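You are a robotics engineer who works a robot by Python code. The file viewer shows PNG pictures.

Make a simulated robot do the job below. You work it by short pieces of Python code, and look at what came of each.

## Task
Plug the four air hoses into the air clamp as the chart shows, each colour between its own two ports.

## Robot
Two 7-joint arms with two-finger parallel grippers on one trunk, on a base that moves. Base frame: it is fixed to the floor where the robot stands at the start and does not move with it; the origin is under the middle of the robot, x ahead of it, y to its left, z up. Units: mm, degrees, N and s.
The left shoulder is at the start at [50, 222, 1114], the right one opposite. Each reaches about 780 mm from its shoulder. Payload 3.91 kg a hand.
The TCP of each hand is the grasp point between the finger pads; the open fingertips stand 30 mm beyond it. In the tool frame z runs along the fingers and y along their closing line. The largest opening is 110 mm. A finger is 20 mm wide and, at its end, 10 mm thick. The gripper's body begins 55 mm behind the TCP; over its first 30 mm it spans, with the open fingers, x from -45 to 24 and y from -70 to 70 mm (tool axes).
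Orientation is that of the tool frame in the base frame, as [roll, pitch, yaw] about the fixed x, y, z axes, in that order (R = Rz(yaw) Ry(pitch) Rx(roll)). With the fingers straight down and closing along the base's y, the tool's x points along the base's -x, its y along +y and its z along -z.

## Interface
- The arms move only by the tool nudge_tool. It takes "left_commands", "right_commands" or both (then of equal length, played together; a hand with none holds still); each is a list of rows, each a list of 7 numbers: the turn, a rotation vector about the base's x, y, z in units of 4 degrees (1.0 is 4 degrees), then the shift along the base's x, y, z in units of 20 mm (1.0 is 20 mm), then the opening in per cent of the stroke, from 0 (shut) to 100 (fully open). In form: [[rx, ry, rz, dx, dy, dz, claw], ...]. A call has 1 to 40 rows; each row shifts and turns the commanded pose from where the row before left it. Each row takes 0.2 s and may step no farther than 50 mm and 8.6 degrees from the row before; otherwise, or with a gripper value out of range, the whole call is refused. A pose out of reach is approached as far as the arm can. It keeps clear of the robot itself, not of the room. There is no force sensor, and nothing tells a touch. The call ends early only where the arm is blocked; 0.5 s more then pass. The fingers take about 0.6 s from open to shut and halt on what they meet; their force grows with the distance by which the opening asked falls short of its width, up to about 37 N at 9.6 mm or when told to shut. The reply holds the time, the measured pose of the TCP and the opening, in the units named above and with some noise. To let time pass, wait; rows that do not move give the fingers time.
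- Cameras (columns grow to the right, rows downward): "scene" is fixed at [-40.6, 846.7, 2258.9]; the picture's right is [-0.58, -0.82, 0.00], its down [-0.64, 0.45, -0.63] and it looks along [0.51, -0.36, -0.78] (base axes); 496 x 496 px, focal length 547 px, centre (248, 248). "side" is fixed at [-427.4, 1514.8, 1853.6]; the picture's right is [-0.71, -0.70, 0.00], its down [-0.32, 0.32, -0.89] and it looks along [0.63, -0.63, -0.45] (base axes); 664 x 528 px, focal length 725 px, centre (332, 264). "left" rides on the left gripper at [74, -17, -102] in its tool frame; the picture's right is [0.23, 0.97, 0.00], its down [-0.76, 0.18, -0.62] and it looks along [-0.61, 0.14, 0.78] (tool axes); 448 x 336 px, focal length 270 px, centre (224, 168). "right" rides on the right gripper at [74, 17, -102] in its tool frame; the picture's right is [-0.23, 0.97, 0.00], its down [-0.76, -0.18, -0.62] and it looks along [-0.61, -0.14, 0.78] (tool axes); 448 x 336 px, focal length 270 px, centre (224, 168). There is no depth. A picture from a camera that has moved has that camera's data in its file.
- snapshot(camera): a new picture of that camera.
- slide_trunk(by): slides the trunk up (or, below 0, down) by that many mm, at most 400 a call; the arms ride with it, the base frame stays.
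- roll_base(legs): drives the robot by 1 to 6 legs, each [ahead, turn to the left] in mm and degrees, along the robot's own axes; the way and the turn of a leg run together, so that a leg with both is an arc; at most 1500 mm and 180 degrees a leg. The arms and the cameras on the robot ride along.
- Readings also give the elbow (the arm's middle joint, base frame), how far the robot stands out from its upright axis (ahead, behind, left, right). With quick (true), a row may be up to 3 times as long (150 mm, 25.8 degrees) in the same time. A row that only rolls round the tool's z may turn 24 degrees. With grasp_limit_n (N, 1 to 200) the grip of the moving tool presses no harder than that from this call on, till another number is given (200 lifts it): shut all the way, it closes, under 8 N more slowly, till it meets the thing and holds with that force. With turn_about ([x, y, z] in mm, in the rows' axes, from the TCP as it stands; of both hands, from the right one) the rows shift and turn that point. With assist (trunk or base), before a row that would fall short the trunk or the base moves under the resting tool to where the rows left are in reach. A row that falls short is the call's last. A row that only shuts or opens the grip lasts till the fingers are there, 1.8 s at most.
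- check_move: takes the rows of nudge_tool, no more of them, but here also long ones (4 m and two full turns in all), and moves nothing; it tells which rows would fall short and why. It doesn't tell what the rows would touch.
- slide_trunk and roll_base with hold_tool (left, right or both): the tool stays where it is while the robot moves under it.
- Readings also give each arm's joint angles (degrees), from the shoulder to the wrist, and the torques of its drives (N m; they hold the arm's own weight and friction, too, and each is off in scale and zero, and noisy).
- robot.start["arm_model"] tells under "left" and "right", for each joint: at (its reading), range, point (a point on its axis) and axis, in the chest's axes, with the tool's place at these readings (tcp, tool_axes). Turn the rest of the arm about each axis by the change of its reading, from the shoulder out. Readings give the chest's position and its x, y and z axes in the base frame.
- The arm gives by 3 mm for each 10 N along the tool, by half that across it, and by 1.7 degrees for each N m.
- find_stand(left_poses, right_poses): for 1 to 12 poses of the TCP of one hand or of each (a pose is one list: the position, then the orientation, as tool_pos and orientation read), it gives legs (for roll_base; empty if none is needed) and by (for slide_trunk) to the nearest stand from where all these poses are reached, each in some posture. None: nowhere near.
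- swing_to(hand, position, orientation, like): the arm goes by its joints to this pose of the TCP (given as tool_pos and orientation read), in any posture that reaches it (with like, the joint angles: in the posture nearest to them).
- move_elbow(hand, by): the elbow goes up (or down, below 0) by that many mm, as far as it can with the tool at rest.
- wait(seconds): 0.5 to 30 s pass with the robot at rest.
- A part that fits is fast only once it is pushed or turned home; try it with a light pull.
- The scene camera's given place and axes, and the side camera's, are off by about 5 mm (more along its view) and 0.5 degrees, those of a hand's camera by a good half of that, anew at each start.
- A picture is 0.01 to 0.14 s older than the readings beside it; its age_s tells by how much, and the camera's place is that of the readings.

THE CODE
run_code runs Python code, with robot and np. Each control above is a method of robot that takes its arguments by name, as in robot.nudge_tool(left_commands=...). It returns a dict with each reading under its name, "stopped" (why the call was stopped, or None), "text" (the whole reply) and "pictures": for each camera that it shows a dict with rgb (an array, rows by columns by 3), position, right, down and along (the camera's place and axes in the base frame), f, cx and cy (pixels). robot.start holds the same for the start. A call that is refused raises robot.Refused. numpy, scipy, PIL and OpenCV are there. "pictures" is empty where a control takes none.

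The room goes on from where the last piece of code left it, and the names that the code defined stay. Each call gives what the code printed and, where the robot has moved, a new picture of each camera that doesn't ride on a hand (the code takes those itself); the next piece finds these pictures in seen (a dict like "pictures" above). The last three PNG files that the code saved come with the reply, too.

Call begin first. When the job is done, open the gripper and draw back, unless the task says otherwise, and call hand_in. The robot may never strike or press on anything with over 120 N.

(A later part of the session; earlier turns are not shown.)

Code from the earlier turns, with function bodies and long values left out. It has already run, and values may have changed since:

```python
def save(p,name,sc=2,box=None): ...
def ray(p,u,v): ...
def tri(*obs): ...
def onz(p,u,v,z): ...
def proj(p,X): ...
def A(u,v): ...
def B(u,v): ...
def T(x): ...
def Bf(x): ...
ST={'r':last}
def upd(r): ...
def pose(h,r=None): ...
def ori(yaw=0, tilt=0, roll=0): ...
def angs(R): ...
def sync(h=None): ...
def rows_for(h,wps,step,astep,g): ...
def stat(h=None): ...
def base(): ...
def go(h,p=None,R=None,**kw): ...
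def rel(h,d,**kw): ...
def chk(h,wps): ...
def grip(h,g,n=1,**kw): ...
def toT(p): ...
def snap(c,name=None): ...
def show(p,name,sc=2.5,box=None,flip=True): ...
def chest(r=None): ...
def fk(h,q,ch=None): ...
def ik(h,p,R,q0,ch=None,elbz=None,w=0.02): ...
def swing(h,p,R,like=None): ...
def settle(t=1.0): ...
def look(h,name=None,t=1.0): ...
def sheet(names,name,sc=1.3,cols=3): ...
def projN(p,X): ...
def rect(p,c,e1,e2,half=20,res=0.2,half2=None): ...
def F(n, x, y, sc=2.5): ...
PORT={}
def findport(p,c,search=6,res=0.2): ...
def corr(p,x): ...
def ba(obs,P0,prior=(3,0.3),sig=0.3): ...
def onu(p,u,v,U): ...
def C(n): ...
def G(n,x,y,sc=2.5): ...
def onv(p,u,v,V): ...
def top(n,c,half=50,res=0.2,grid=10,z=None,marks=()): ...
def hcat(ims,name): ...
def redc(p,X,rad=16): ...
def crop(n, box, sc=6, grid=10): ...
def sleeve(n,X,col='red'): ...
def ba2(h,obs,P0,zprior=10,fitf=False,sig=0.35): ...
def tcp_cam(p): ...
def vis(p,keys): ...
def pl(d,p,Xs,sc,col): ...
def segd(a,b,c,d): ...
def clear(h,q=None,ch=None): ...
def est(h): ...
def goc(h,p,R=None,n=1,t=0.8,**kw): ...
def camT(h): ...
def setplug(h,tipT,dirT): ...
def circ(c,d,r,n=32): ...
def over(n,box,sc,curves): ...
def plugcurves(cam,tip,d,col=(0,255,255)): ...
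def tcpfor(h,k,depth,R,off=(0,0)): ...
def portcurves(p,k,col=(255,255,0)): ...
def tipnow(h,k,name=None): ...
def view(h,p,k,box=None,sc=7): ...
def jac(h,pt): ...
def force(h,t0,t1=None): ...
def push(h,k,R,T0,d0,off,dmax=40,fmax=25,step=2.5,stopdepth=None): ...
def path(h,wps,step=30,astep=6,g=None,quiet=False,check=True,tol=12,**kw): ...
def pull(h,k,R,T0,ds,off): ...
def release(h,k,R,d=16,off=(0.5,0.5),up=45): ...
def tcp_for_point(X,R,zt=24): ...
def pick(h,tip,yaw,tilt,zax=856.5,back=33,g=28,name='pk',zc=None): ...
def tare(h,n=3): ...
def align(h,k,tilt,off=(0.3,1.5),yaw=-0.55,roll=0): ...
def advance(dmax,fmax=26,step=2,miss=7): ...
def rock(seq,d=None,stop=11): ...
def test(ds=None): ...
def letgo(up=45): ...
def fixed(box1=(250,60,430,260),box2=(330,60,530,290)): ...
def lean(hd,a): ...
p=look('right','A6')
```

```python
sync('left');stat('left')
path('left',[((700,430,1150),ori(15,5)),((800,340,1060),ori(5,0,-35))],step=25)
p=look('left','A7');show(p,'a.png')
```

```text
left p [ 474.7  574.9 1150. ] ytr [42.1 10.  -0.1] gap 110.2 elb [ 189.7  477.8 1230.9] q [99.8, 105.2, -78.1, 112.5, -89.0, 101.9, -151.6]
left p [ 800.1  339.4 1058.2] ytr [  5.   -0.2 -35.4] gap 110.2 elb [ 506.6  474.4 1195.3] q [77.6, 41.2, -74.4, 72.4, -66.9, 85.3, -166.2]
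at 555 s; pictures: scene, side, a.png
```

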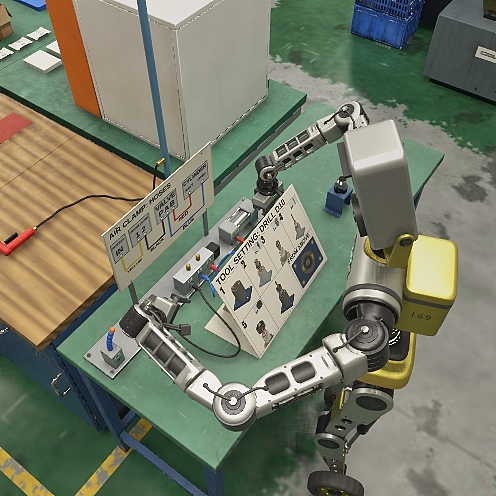

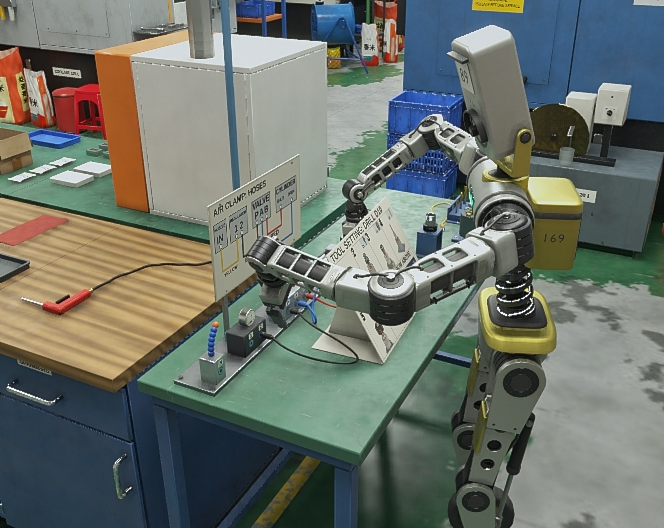

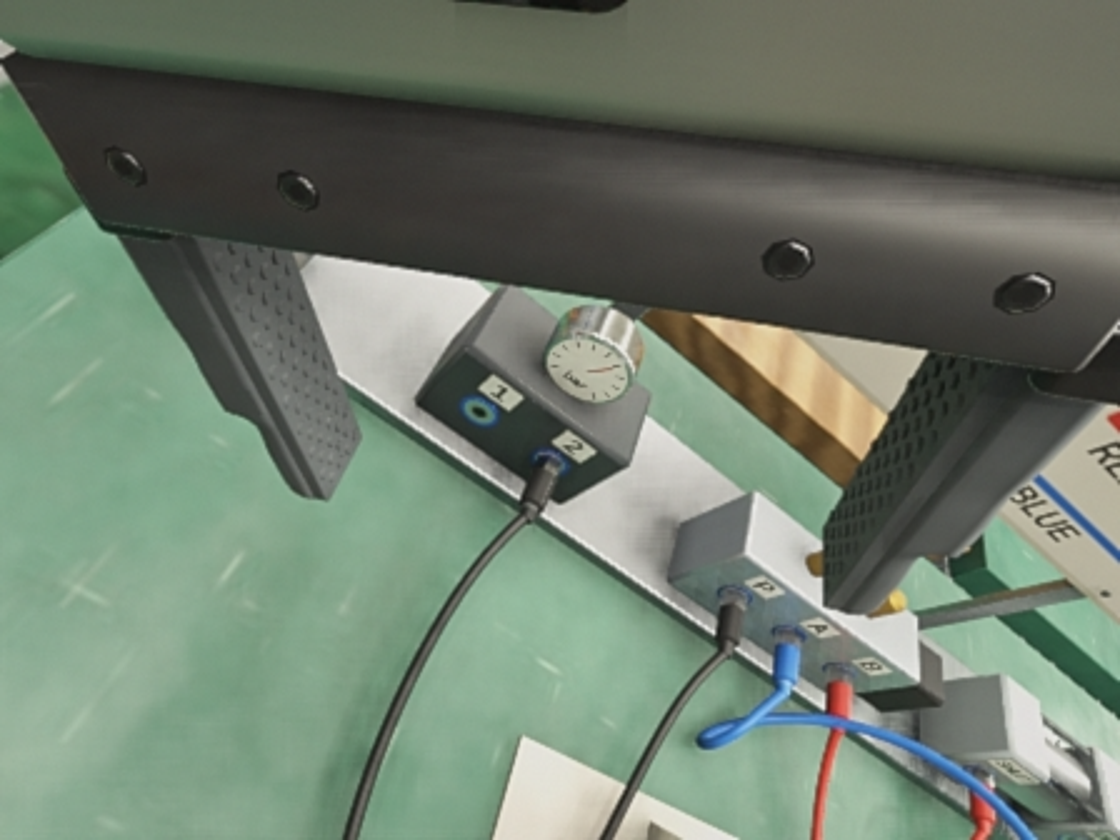

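```python
path('left',[((815,310,1030),ori(3,0,-42))],step=15)
ims=[crop(look('left'),(200,170,448,336),3,0)]
sync('right')
go('right',(865,-290,925),ori(-40,-5.5),step=10,astep=4);T1=tare('right',2);ims.append(crop(snap('left'),(200,170,448,336),3,0))
go('right',(855,-350,935),ori(-75,-5.5),step=8,astep=4);T1=tare('right',2);ims.append(crop(snap('left'),(200,170,448,336),3,0))
go('right',(855,-385,935),ori(-75,-5.5),step=6);settle(1);print(force('right',T1));ims.append(crop(snap('left'),(200,170,448,336),3,0))
hcat(ims[:2],'a.png');hcat(ims[2:],'b.png')
```

```text
left p [ 815.3  311.2 1029.6] ytr [  3.  -0. -42.] gap 110.2 elb [ 519.3  458.7 1170.2] q [74.0, 36.3, -73.4, 66.8, -63.2, 83.5, -170.9]
right p [ 865.8 -290.6  924.2] ytr [-39.9  -5.5   0. ] gap 12.6 elb [ 659.4 -446.8 1230.6] q [102.4, 82.4, -126.0, 99.6, -86.5, 67.6, -104.7]
right p [ 855.9 -351.9  934.5] ytr [-74.6  -5.8   0.2] gap 12.6 elb [ 609.2 -470.  1218. ] q [102.3, 93.6, -121.8, 98.3, -87.6, 69.7, -81.3]
right p [ 856.  -386.3  935. ] ytr [-74.5  -5.9   0.2] gap 12.6 elb [ 598.6 -478.6 1215.7] q [101.7, 96.1, -120.3, 94.2, -86.5, 71.1, -88.1]
[-0.1 -0.2 -0.1]
at 567 s; pictures: scene, side, a.png, b.png
```

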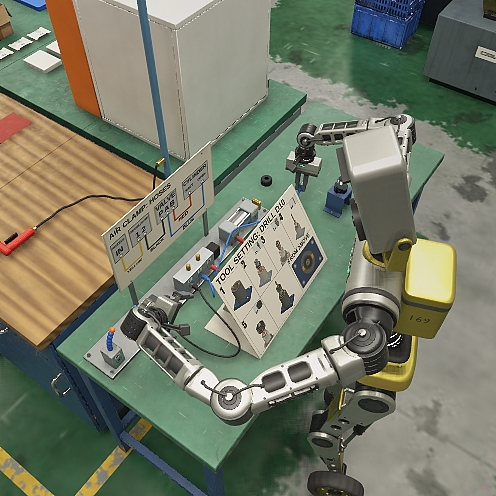

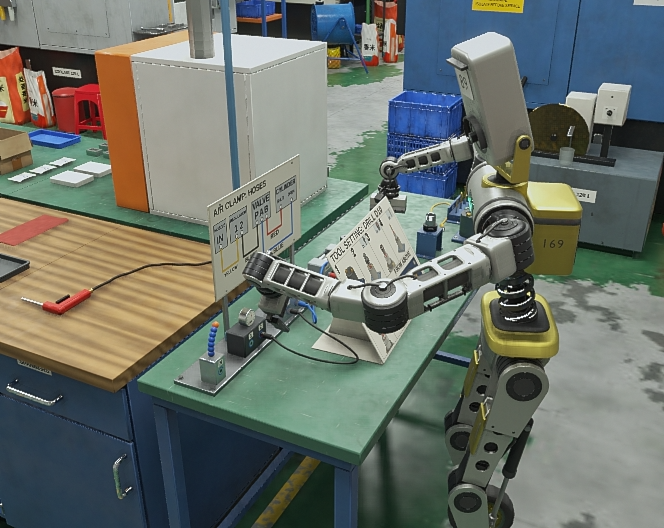

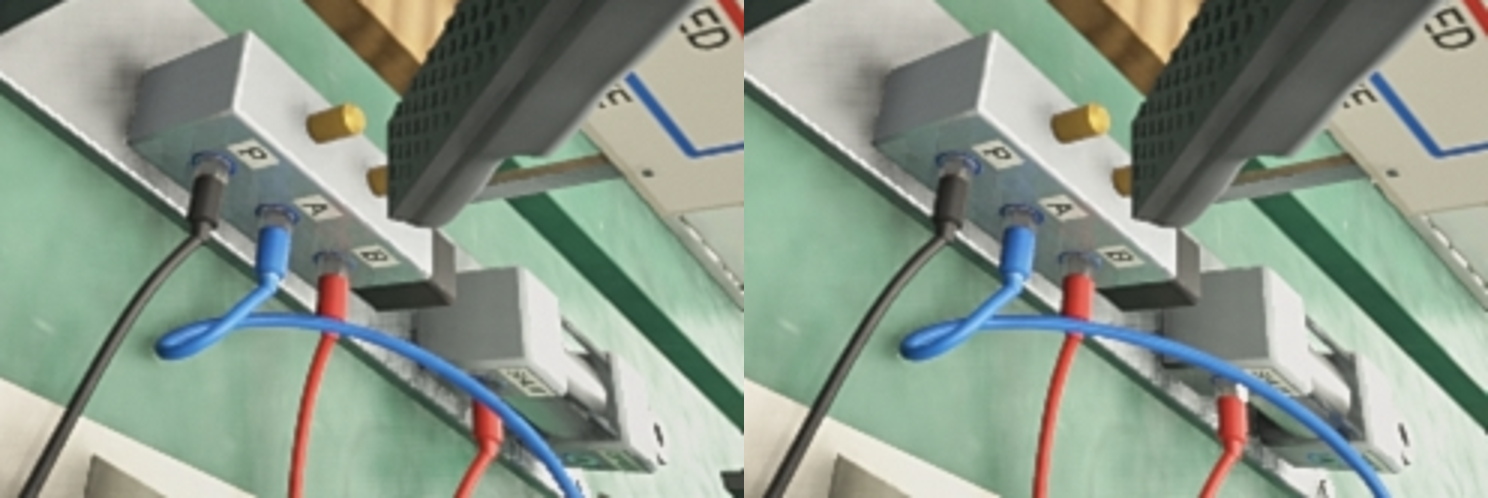

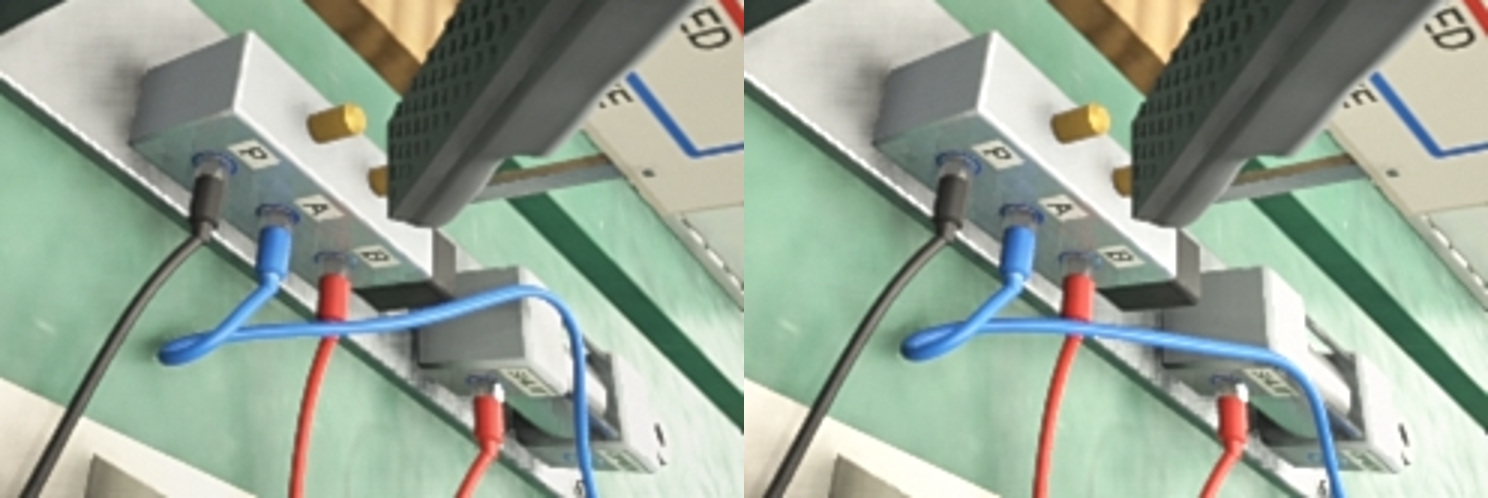

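```python
ims=[]
for v in [-410,-430,-450,-470]:
    go('right',(860,v,940),ori(-80,-5.5),step=5,quiet=True);settle(1);f=force('right',T1);print(v,f,ST['r']['right_joint torques'][4:]);ims.append(crop(snap('left'),(200,200,448,336),3,0))
    if abs(f[1])>1.5:break
hcat(ims[:2],'a.png')
if len(ims)>2:hcat(ims[2:],'b.png')
```

```text
-410 [-0.2 -1.   0. ] [-0.15, 0.06, 0.06]
-430 [-0.2 -0.7 -0.2] [-0.07, 0.02, 0.06]
-450 [-0.2 -0.8 -0.1] [-0.08, 0.03, 0.06]
-470 [-0.3 -1.1 -0.5] [-0.12, 0.03, 0.06]
at 576 s; pictures: scene, side, a.png, b.png
```

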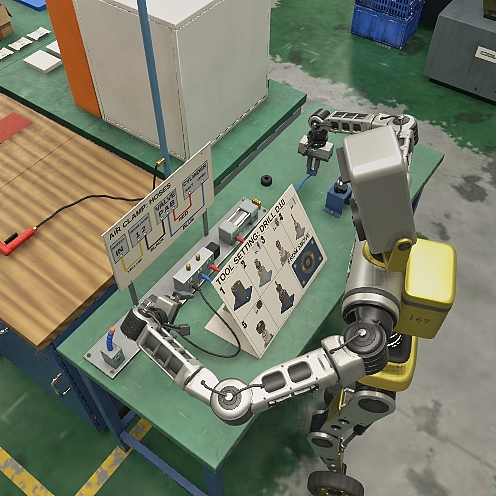

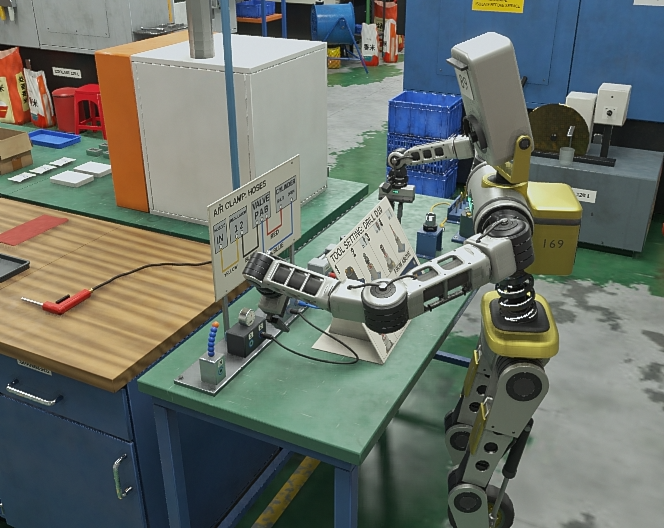

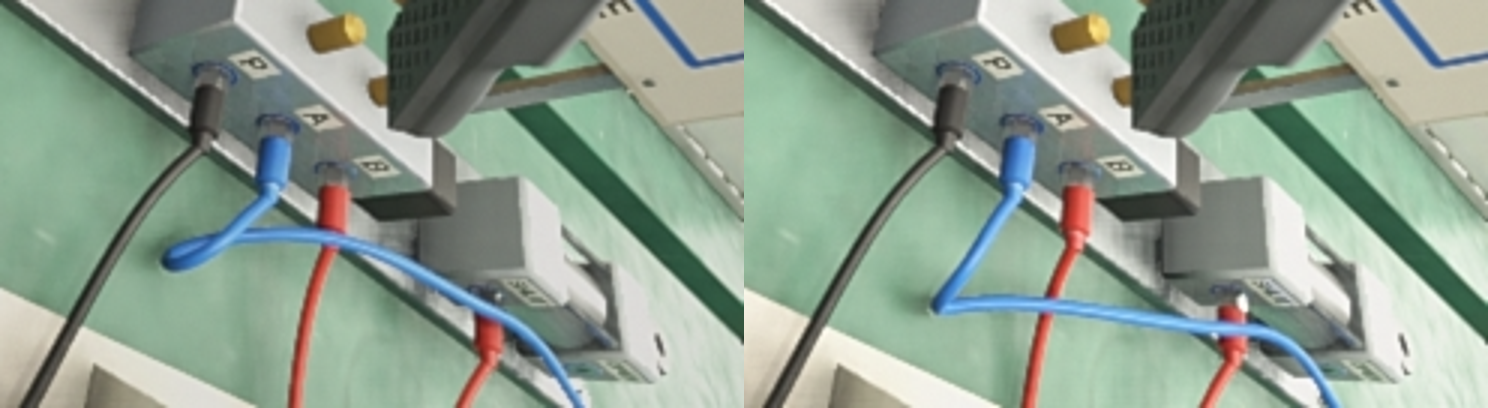

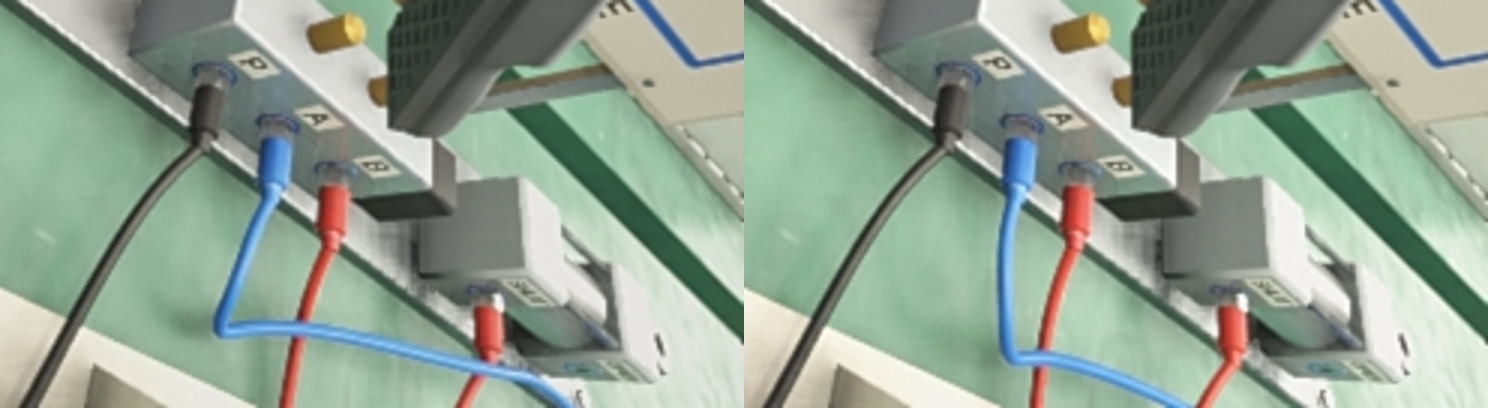

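```python
ims=[]
for v in [-488,-503]:
    go('right',(860,v,940),ori(-80,-5.5),step=5,quiet=True);settle(1);f=force('right',T1);print(v,f);ims.append(crop(snap('left'),(200,200,448,336),3,0))
    if abs(f[1])>2.5:break
hcat(ims,'a.png');ims=[]
path('right',[((850,-370,935),ori(-60,-5.5))],step=10,quiet=True);ims.append(crop(look('left'),(200,200,448,336),3,0))
path('right',[((862,-300,925),ori(-20,-5.5)),((874,-250,920),ori(0,-5.5))],step=10,astep=4);ims.append(crop(look('left'),(200,200,448,336),3,0));print(clear('right'))
hcat(ims,'b.png');show(snap('right'),'c.png',2)
```

```text
-488 [-0.2 -1.6 -0.8]
-503 [-0.4 -2.1 -1. ]
right p [ 876.2 -250.2  919.8] ytr [-0.1 -5.7  0. ] gap 12.6 elb [ 696.1 -420.  1230. ] q [93.2, 73.7, -118.2, 97.9, -88.5, 69.2, -136.6]
(102, 242, 112)
at 589 s; pictures: scene, side, a.png, b.png, c.png
```

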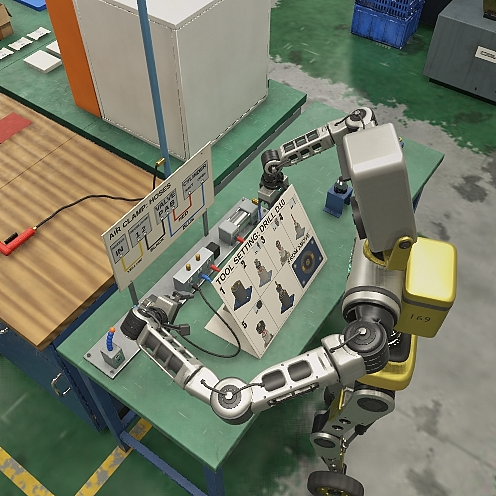

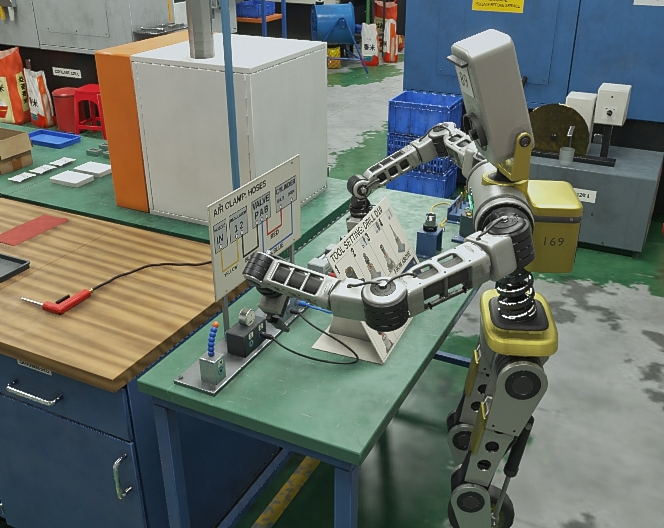

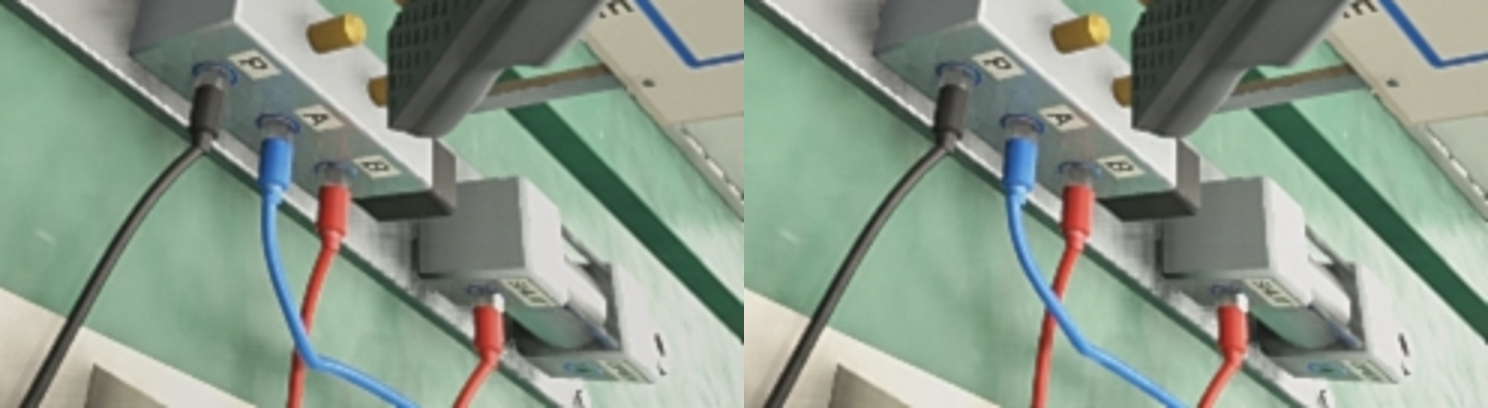

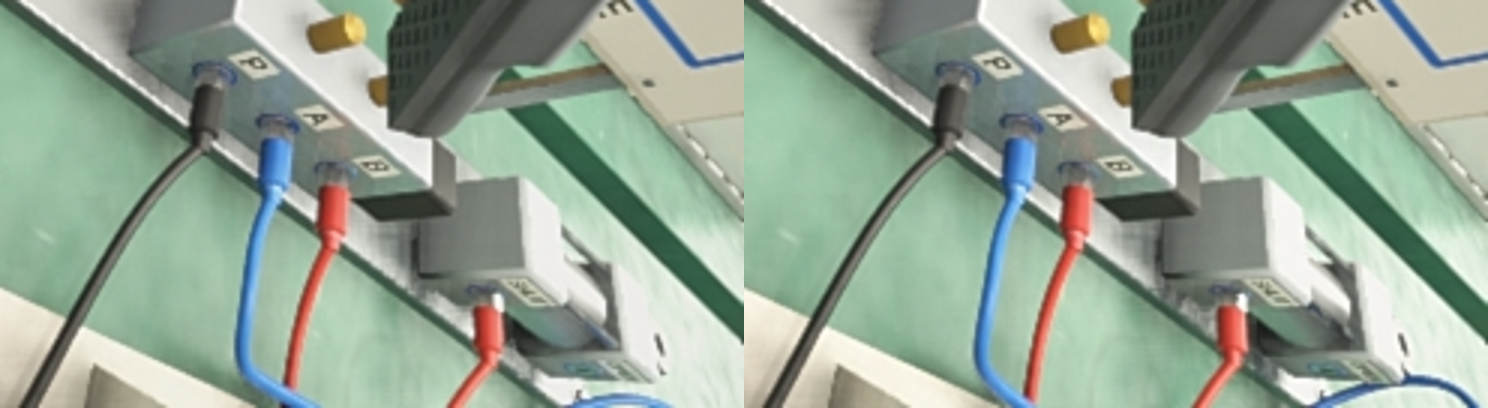

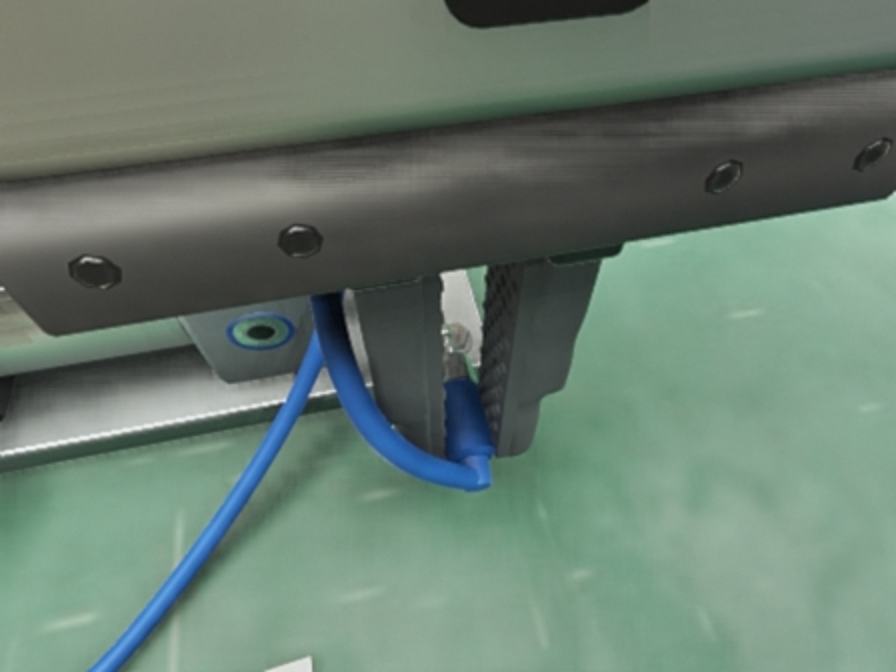

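```python
path('right',[((862,-320,930),ori(-20,-5.5)),((855,-420,940),ori(-40,-5.5))],step=10,astep=4)
show(look('right'),'c.png',2)
path('left',[((815,330,1150),ori(3,0,-30)),((860,150,1230),ori(10,-12,-35))],step=20)
p=look('left','A8');show(p,'a.png')
```

```text
right p [ 854.9 -421.1  938.6] ytr [-39.9  -5.7   0.3] gap 12.6 elb [ 599.6 -471.7 1226.6] q [92.7, 95.1, -112.9, 87.9, -84.6, 73.1, -128.5]
left p [ 860.2  149.3 1230.5] ytr [ 10.  -11.8 -34.8] gap 110.2 elb [ 617.5  338.3 1286.9] q [100.0, 6.3, -73.4, 47.0, -58.5, 99.5, -143.2]
at 599 s; pictures: scene, side, c.png, a.png
```

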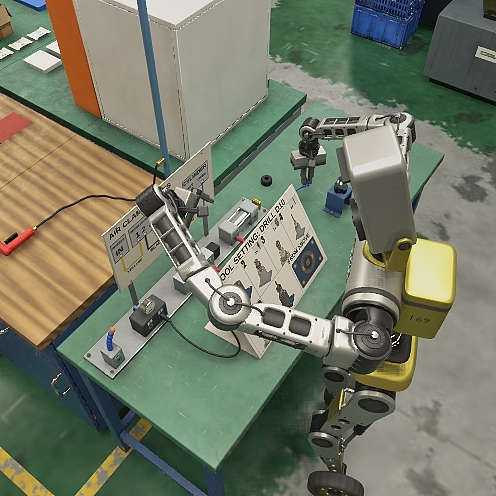

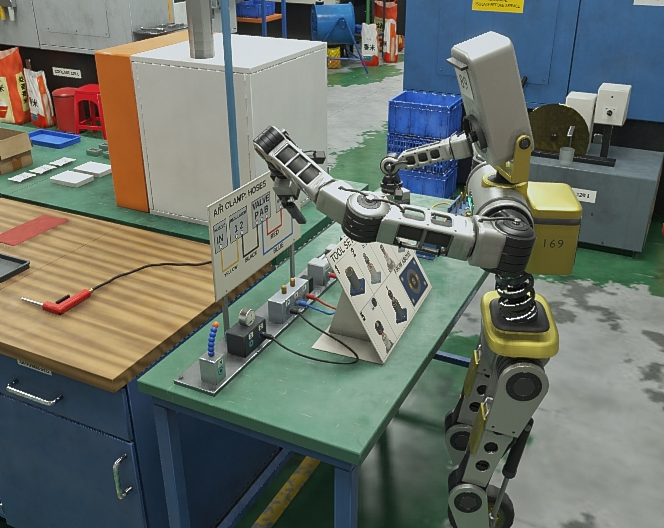

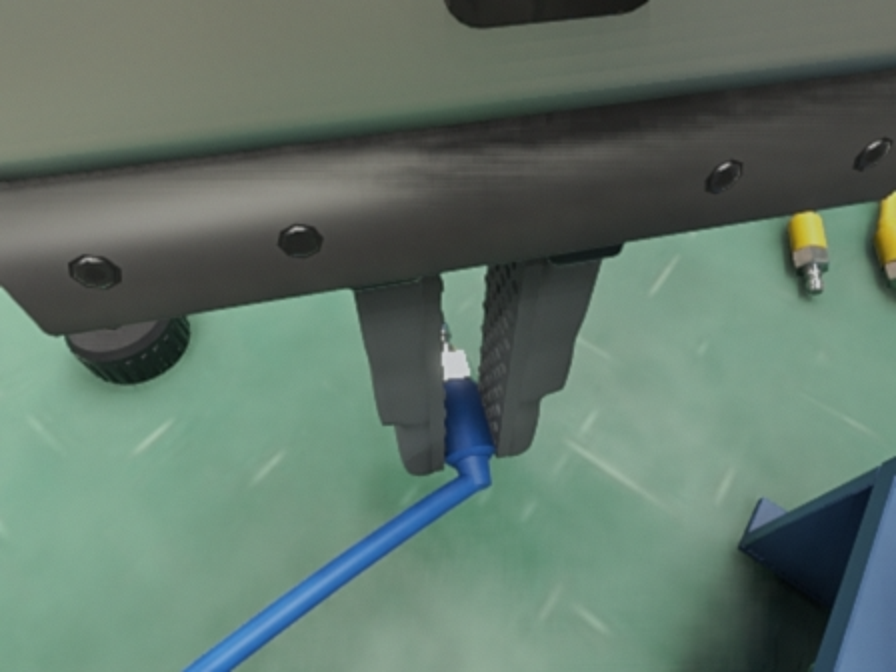

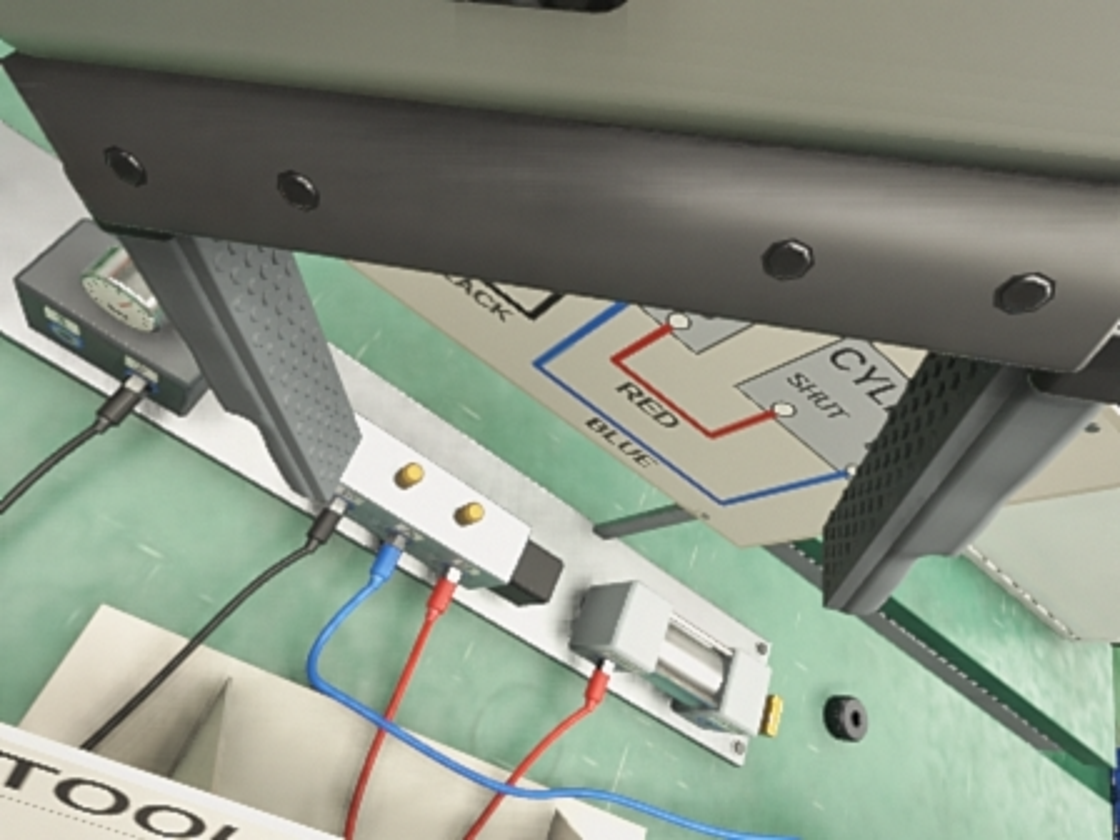

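```python
path('left',[((850,110,1250),ori(0,-14,-52))],step=20,quiet=True)
ims=[look('left')]
path('right',[((810,-370,945),ori(-10,-5.5))],step=10,astep=4);ims.append(look('left'));ims.append(snap('right'))
path('right',[((805,-310,940),ori(5,-5.5))],step=10,astep=4);ims.append(look('left'));ims.append(snap('right'));print(clear('right'))
sheet([ims[0],ims[1],ims[3],ims[2],ims[4]],'a.png',1.15,3)
```

```text
right p [ 811.1 -372.1  942.9] ytr [-9.6 -5.7 -0.1] gap 12.6 elb [ 578.7 -483.2 1223.1] q [90.3, 99.8, -109.2, 105.6, -91.8, 76.4, -144.2]
right p [ 806.9 -310.5  937.1] ytr [ 5.  -5.7 -0.1] gap 12.6 elb [ 607.6 -471.2 1222.9] q [88.0, 93.5, -108.7, 112.9, -94.9, 75.6, -145.0]
(109, 289, 108)
at 607 s; pictures: scene, side, a.png
```

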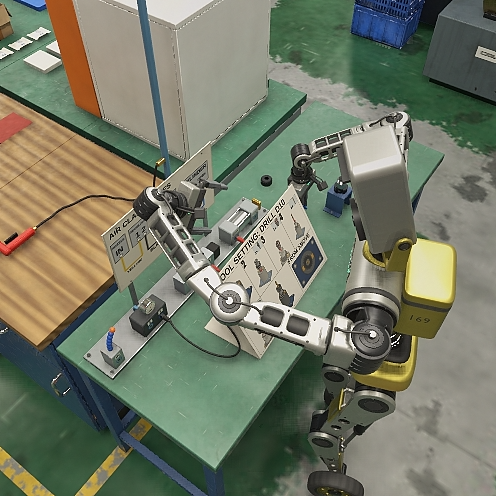

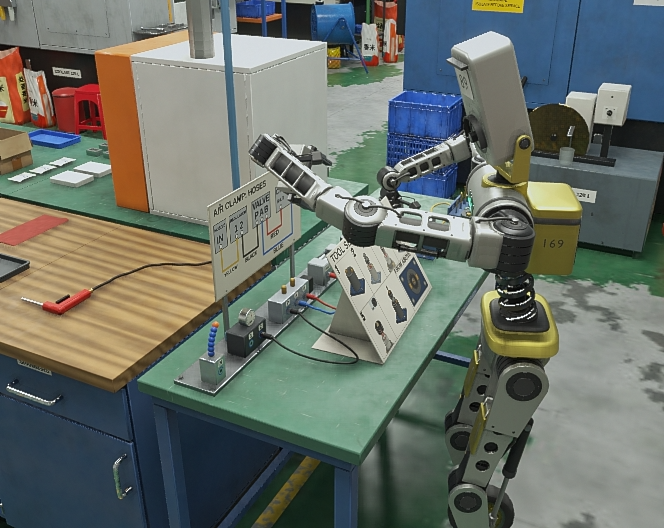

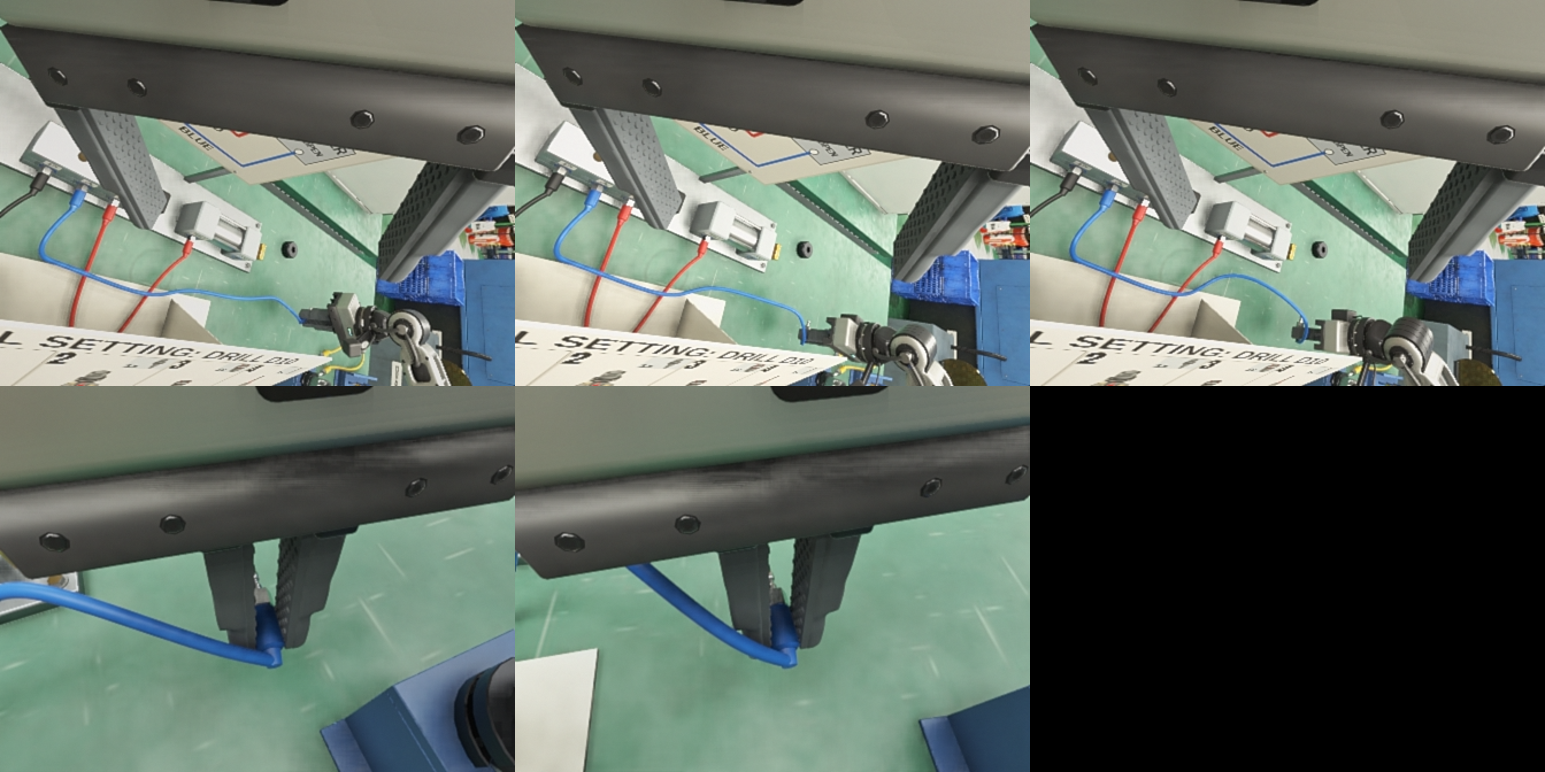

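```python
path('right',[((830,-380,940),ori(-45,-6)),((845,-455,920),ori(-85,-7)),((845,-460,884),ori(-85,-7))],step=10,astep=4)
ims=[look('left'),snap('right')]
grip('right',17);settle(1.5);ims+=[snap('left'),snap('right')]
grip('right',30);settle(1.5);rel('right',(0,0,45),step=10);ims+=[look('left'),snap('right')]
sheet(ims[0::2]+ims[1::2],'a.png',1.15,3)
```

```text
right p [ 847.4 -461.   883.3] ytr [-84.7  -7.1   0. ] gap 12.6 elb [ 601.5 -475.9 1221.2] q [78.8, 94.7, -111.3, 78.9, -73.7, 59.0, -97.4]
gap 18.4
gap 32.2
right p [ 846.7 -460.   927.2] ytr [-85.1  -7.1  -0.1] gap 32.2 elb [ 582.5 -480.2 1234.5] q [76.5, 98.5, -101.8, 82.9, -76.8, 65.7, -94.7]
at 621 s; pictures: scene, side, a.png
```

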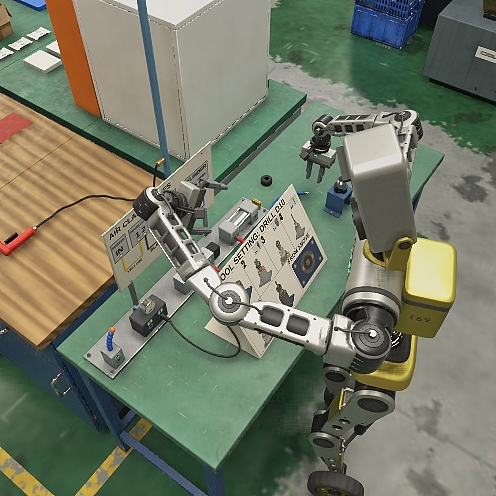

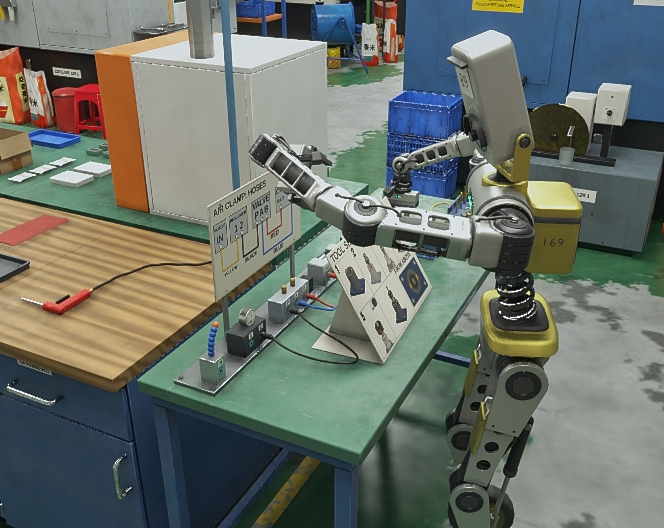

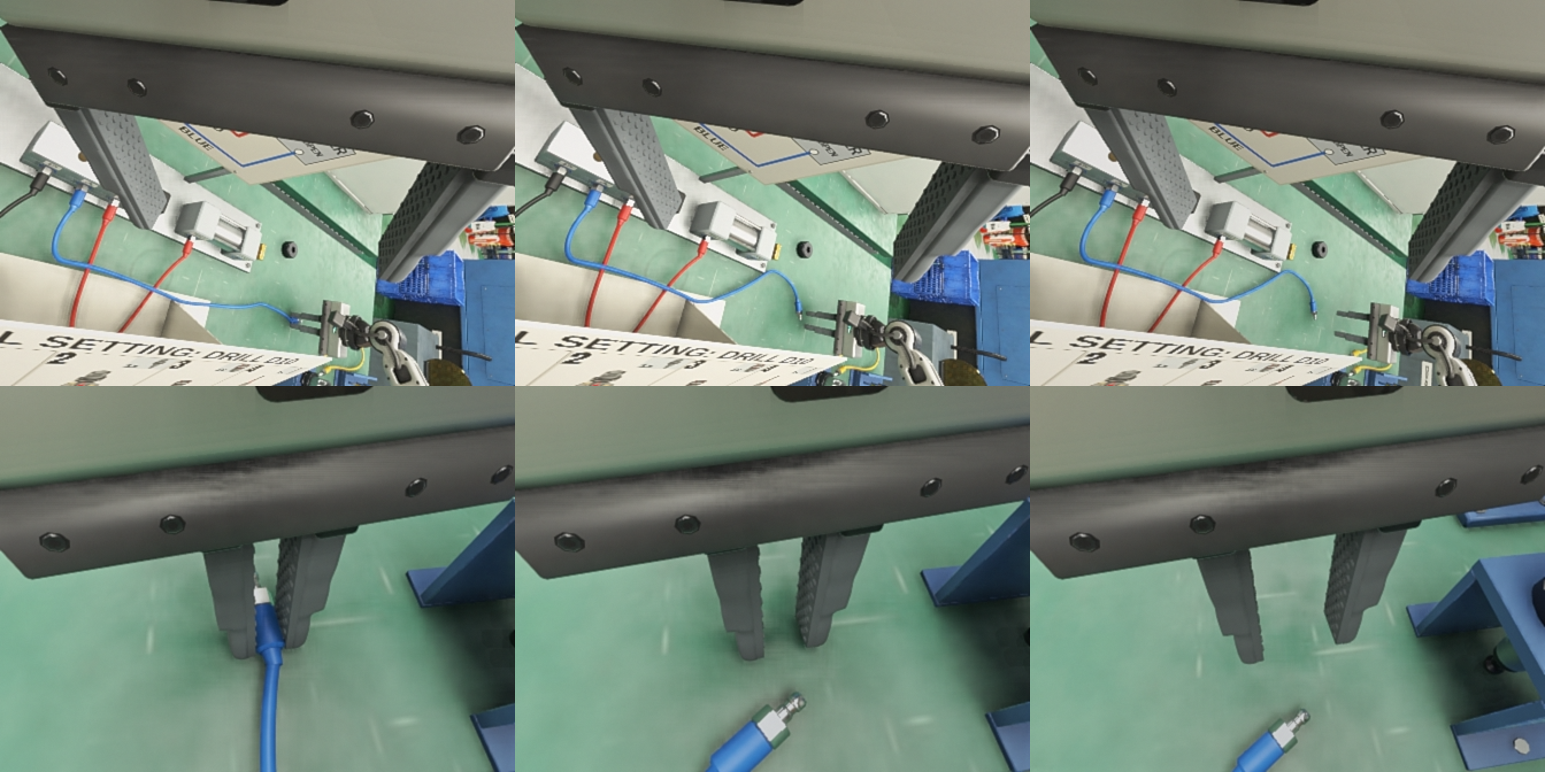

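```python
path('right',[((850,-420,1020),ori(-50,-5)),((860,-340,1060),ori(-5,-12))],g=100,step=20)
p=look('right','A9');show(p,'a.png');top('A9',(870,-320,854),140,0.35,grid=20).save('b.png')
```

```text
right p [ 863.5 -341.8 1057.2] ytr [ -5.1 -12.4   0. ] gap 109.7 elb [ 633.9 -459.2 1235.1] q [82.1, 87.6, -79.9, 94.4, -83.4, 102.4, -146.8]
at 625 s; pictures: scene, side, a.png, b.png
```

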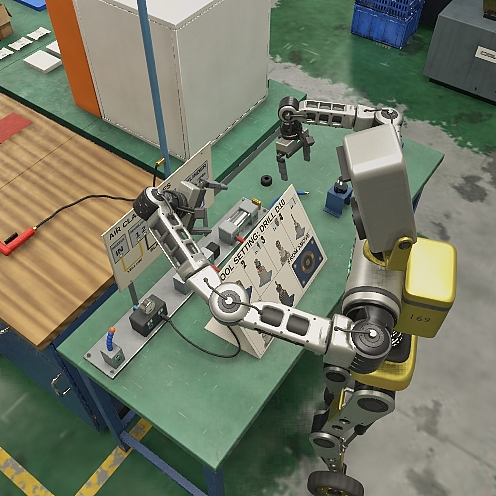

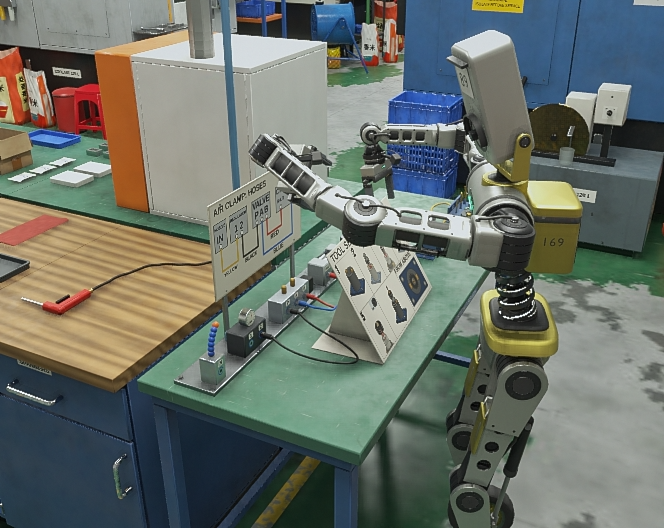

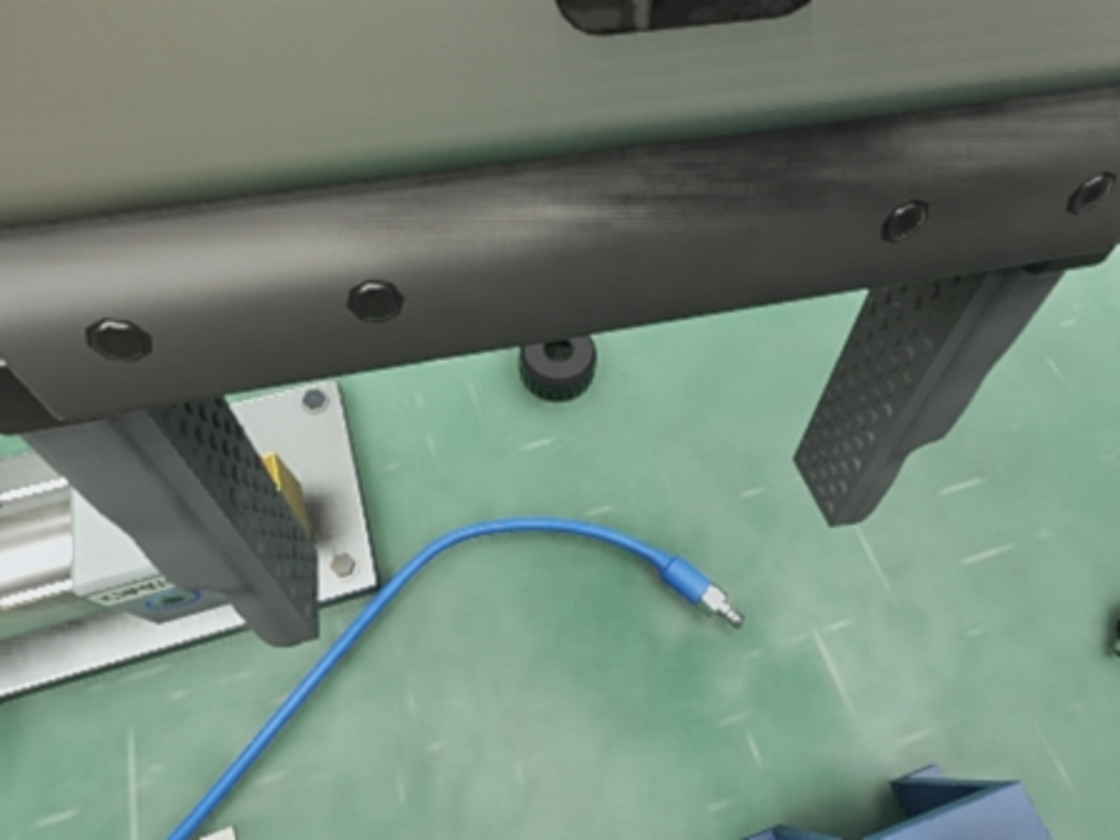

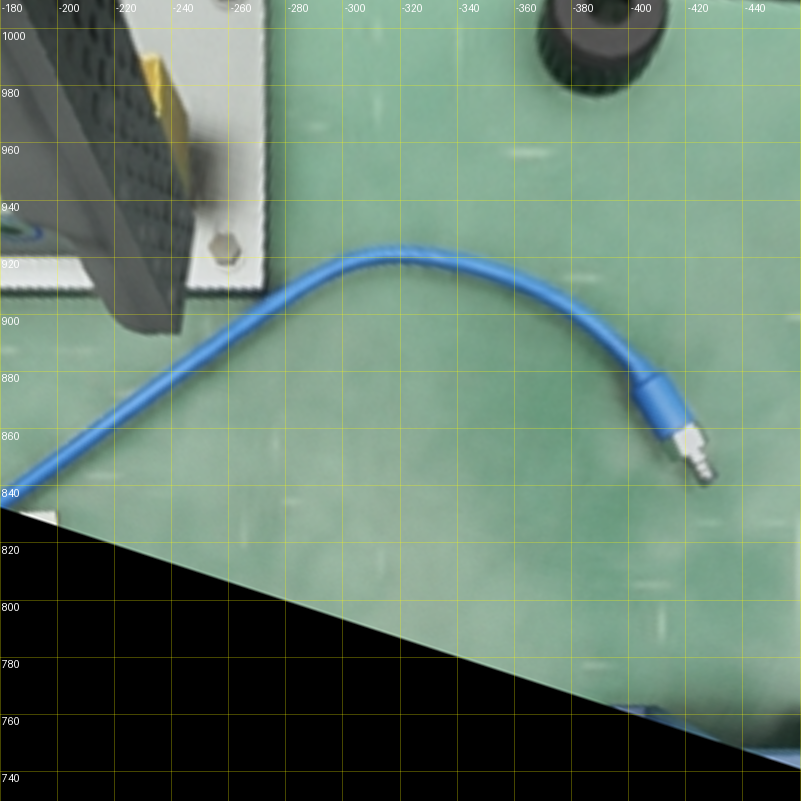

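```python
path('right',[((948,-312,960),ori(-8,0))],g=0,step=15)
goc('right',(948,-312,882),ori(-8,0),step=10)
ims=[snap('left')]
go('right',(860,-308,882),None,step=8);ims.append(look('left',t=.5))
go('right',(760,-305,882),None,step=8);ims.append(look('left',t=.5));print(clear('right'))
sheet(ims,'a.png',1.15,3)
```

```text
right p [ 948.2 -311.9  959.1] ytr [-7.7 -0.3 -0.1] gap 0.2 elb [ 691.5 -421.7 1206.2] q [72.5, 74.7, -83.8, 81.7, -92.9, 79.0, -144.8]
right p [ 949.8 -312.6  883.1] ytr [-8.3  0.1  0.3] gap 0.2 elb [ 699.9 -410.9 1184.9] q [63.9, 70.2, -86.0, 75.1, -93.1, 67.6, -146.1]
right p [ 861.5 -306.1  884.1] ytr [-8.3  0.2  0.3] gap 0.2 elb [ 648.  -453.1 1207.3] q [59.3, 83.7, -87.6, 99.8, -98.7, 62.6, -133.2]
right p [ 761.9 -303.5  883.5] ytr [-8.3  0.2  0.4] gap 0.2 elb [ 598.9 -475.3 1238.1] q [52.9, 96.0, -91.2, 120.9, -108.4, 55.5, -120.7]
(110, 295, 110)
at 638 s; pictures: scene, side, a.png
```

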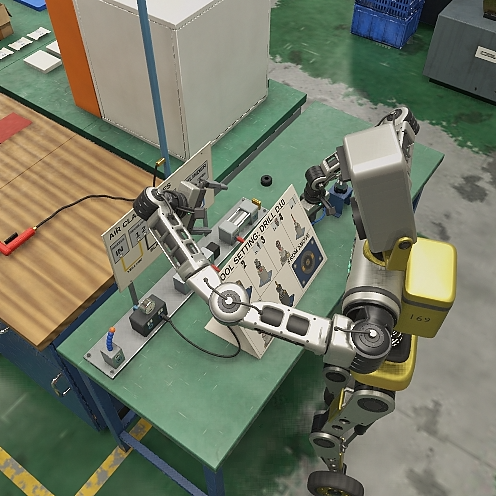

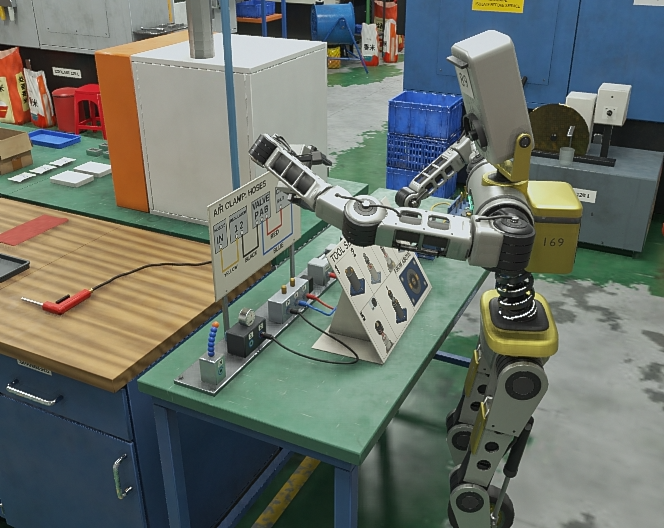

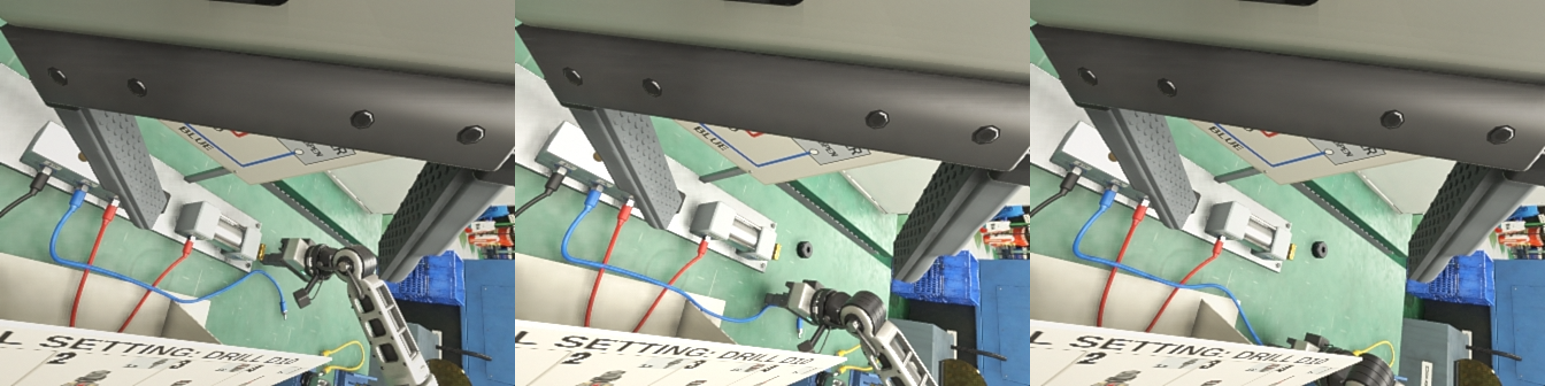

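```python
show(snap('right'),'c.png',2)
go('right',(800,-305,882),None,step=6,quiet=True)
path('right',[((810,-310,960),ori(-8,0)),((810,-330,1040),ori(-5,-12))],step=12);grip('right',100)
p=look('right','A10');show(p,'a.png');show(snap('left'),'b.png',2)
```

```text
right p [ 809.4 -327.8 1040.8] ytr [ -5.  -11.8  -0. ] gap 0.2 elb [ 599.6 -472.2 1241.7] q [67.5, 96.2, -70.0, 109.4, -81.1, 96.1, -140.8]
gap 109.7
at 645 s; pictures: scene, side, c.png, a.png, b.png
```

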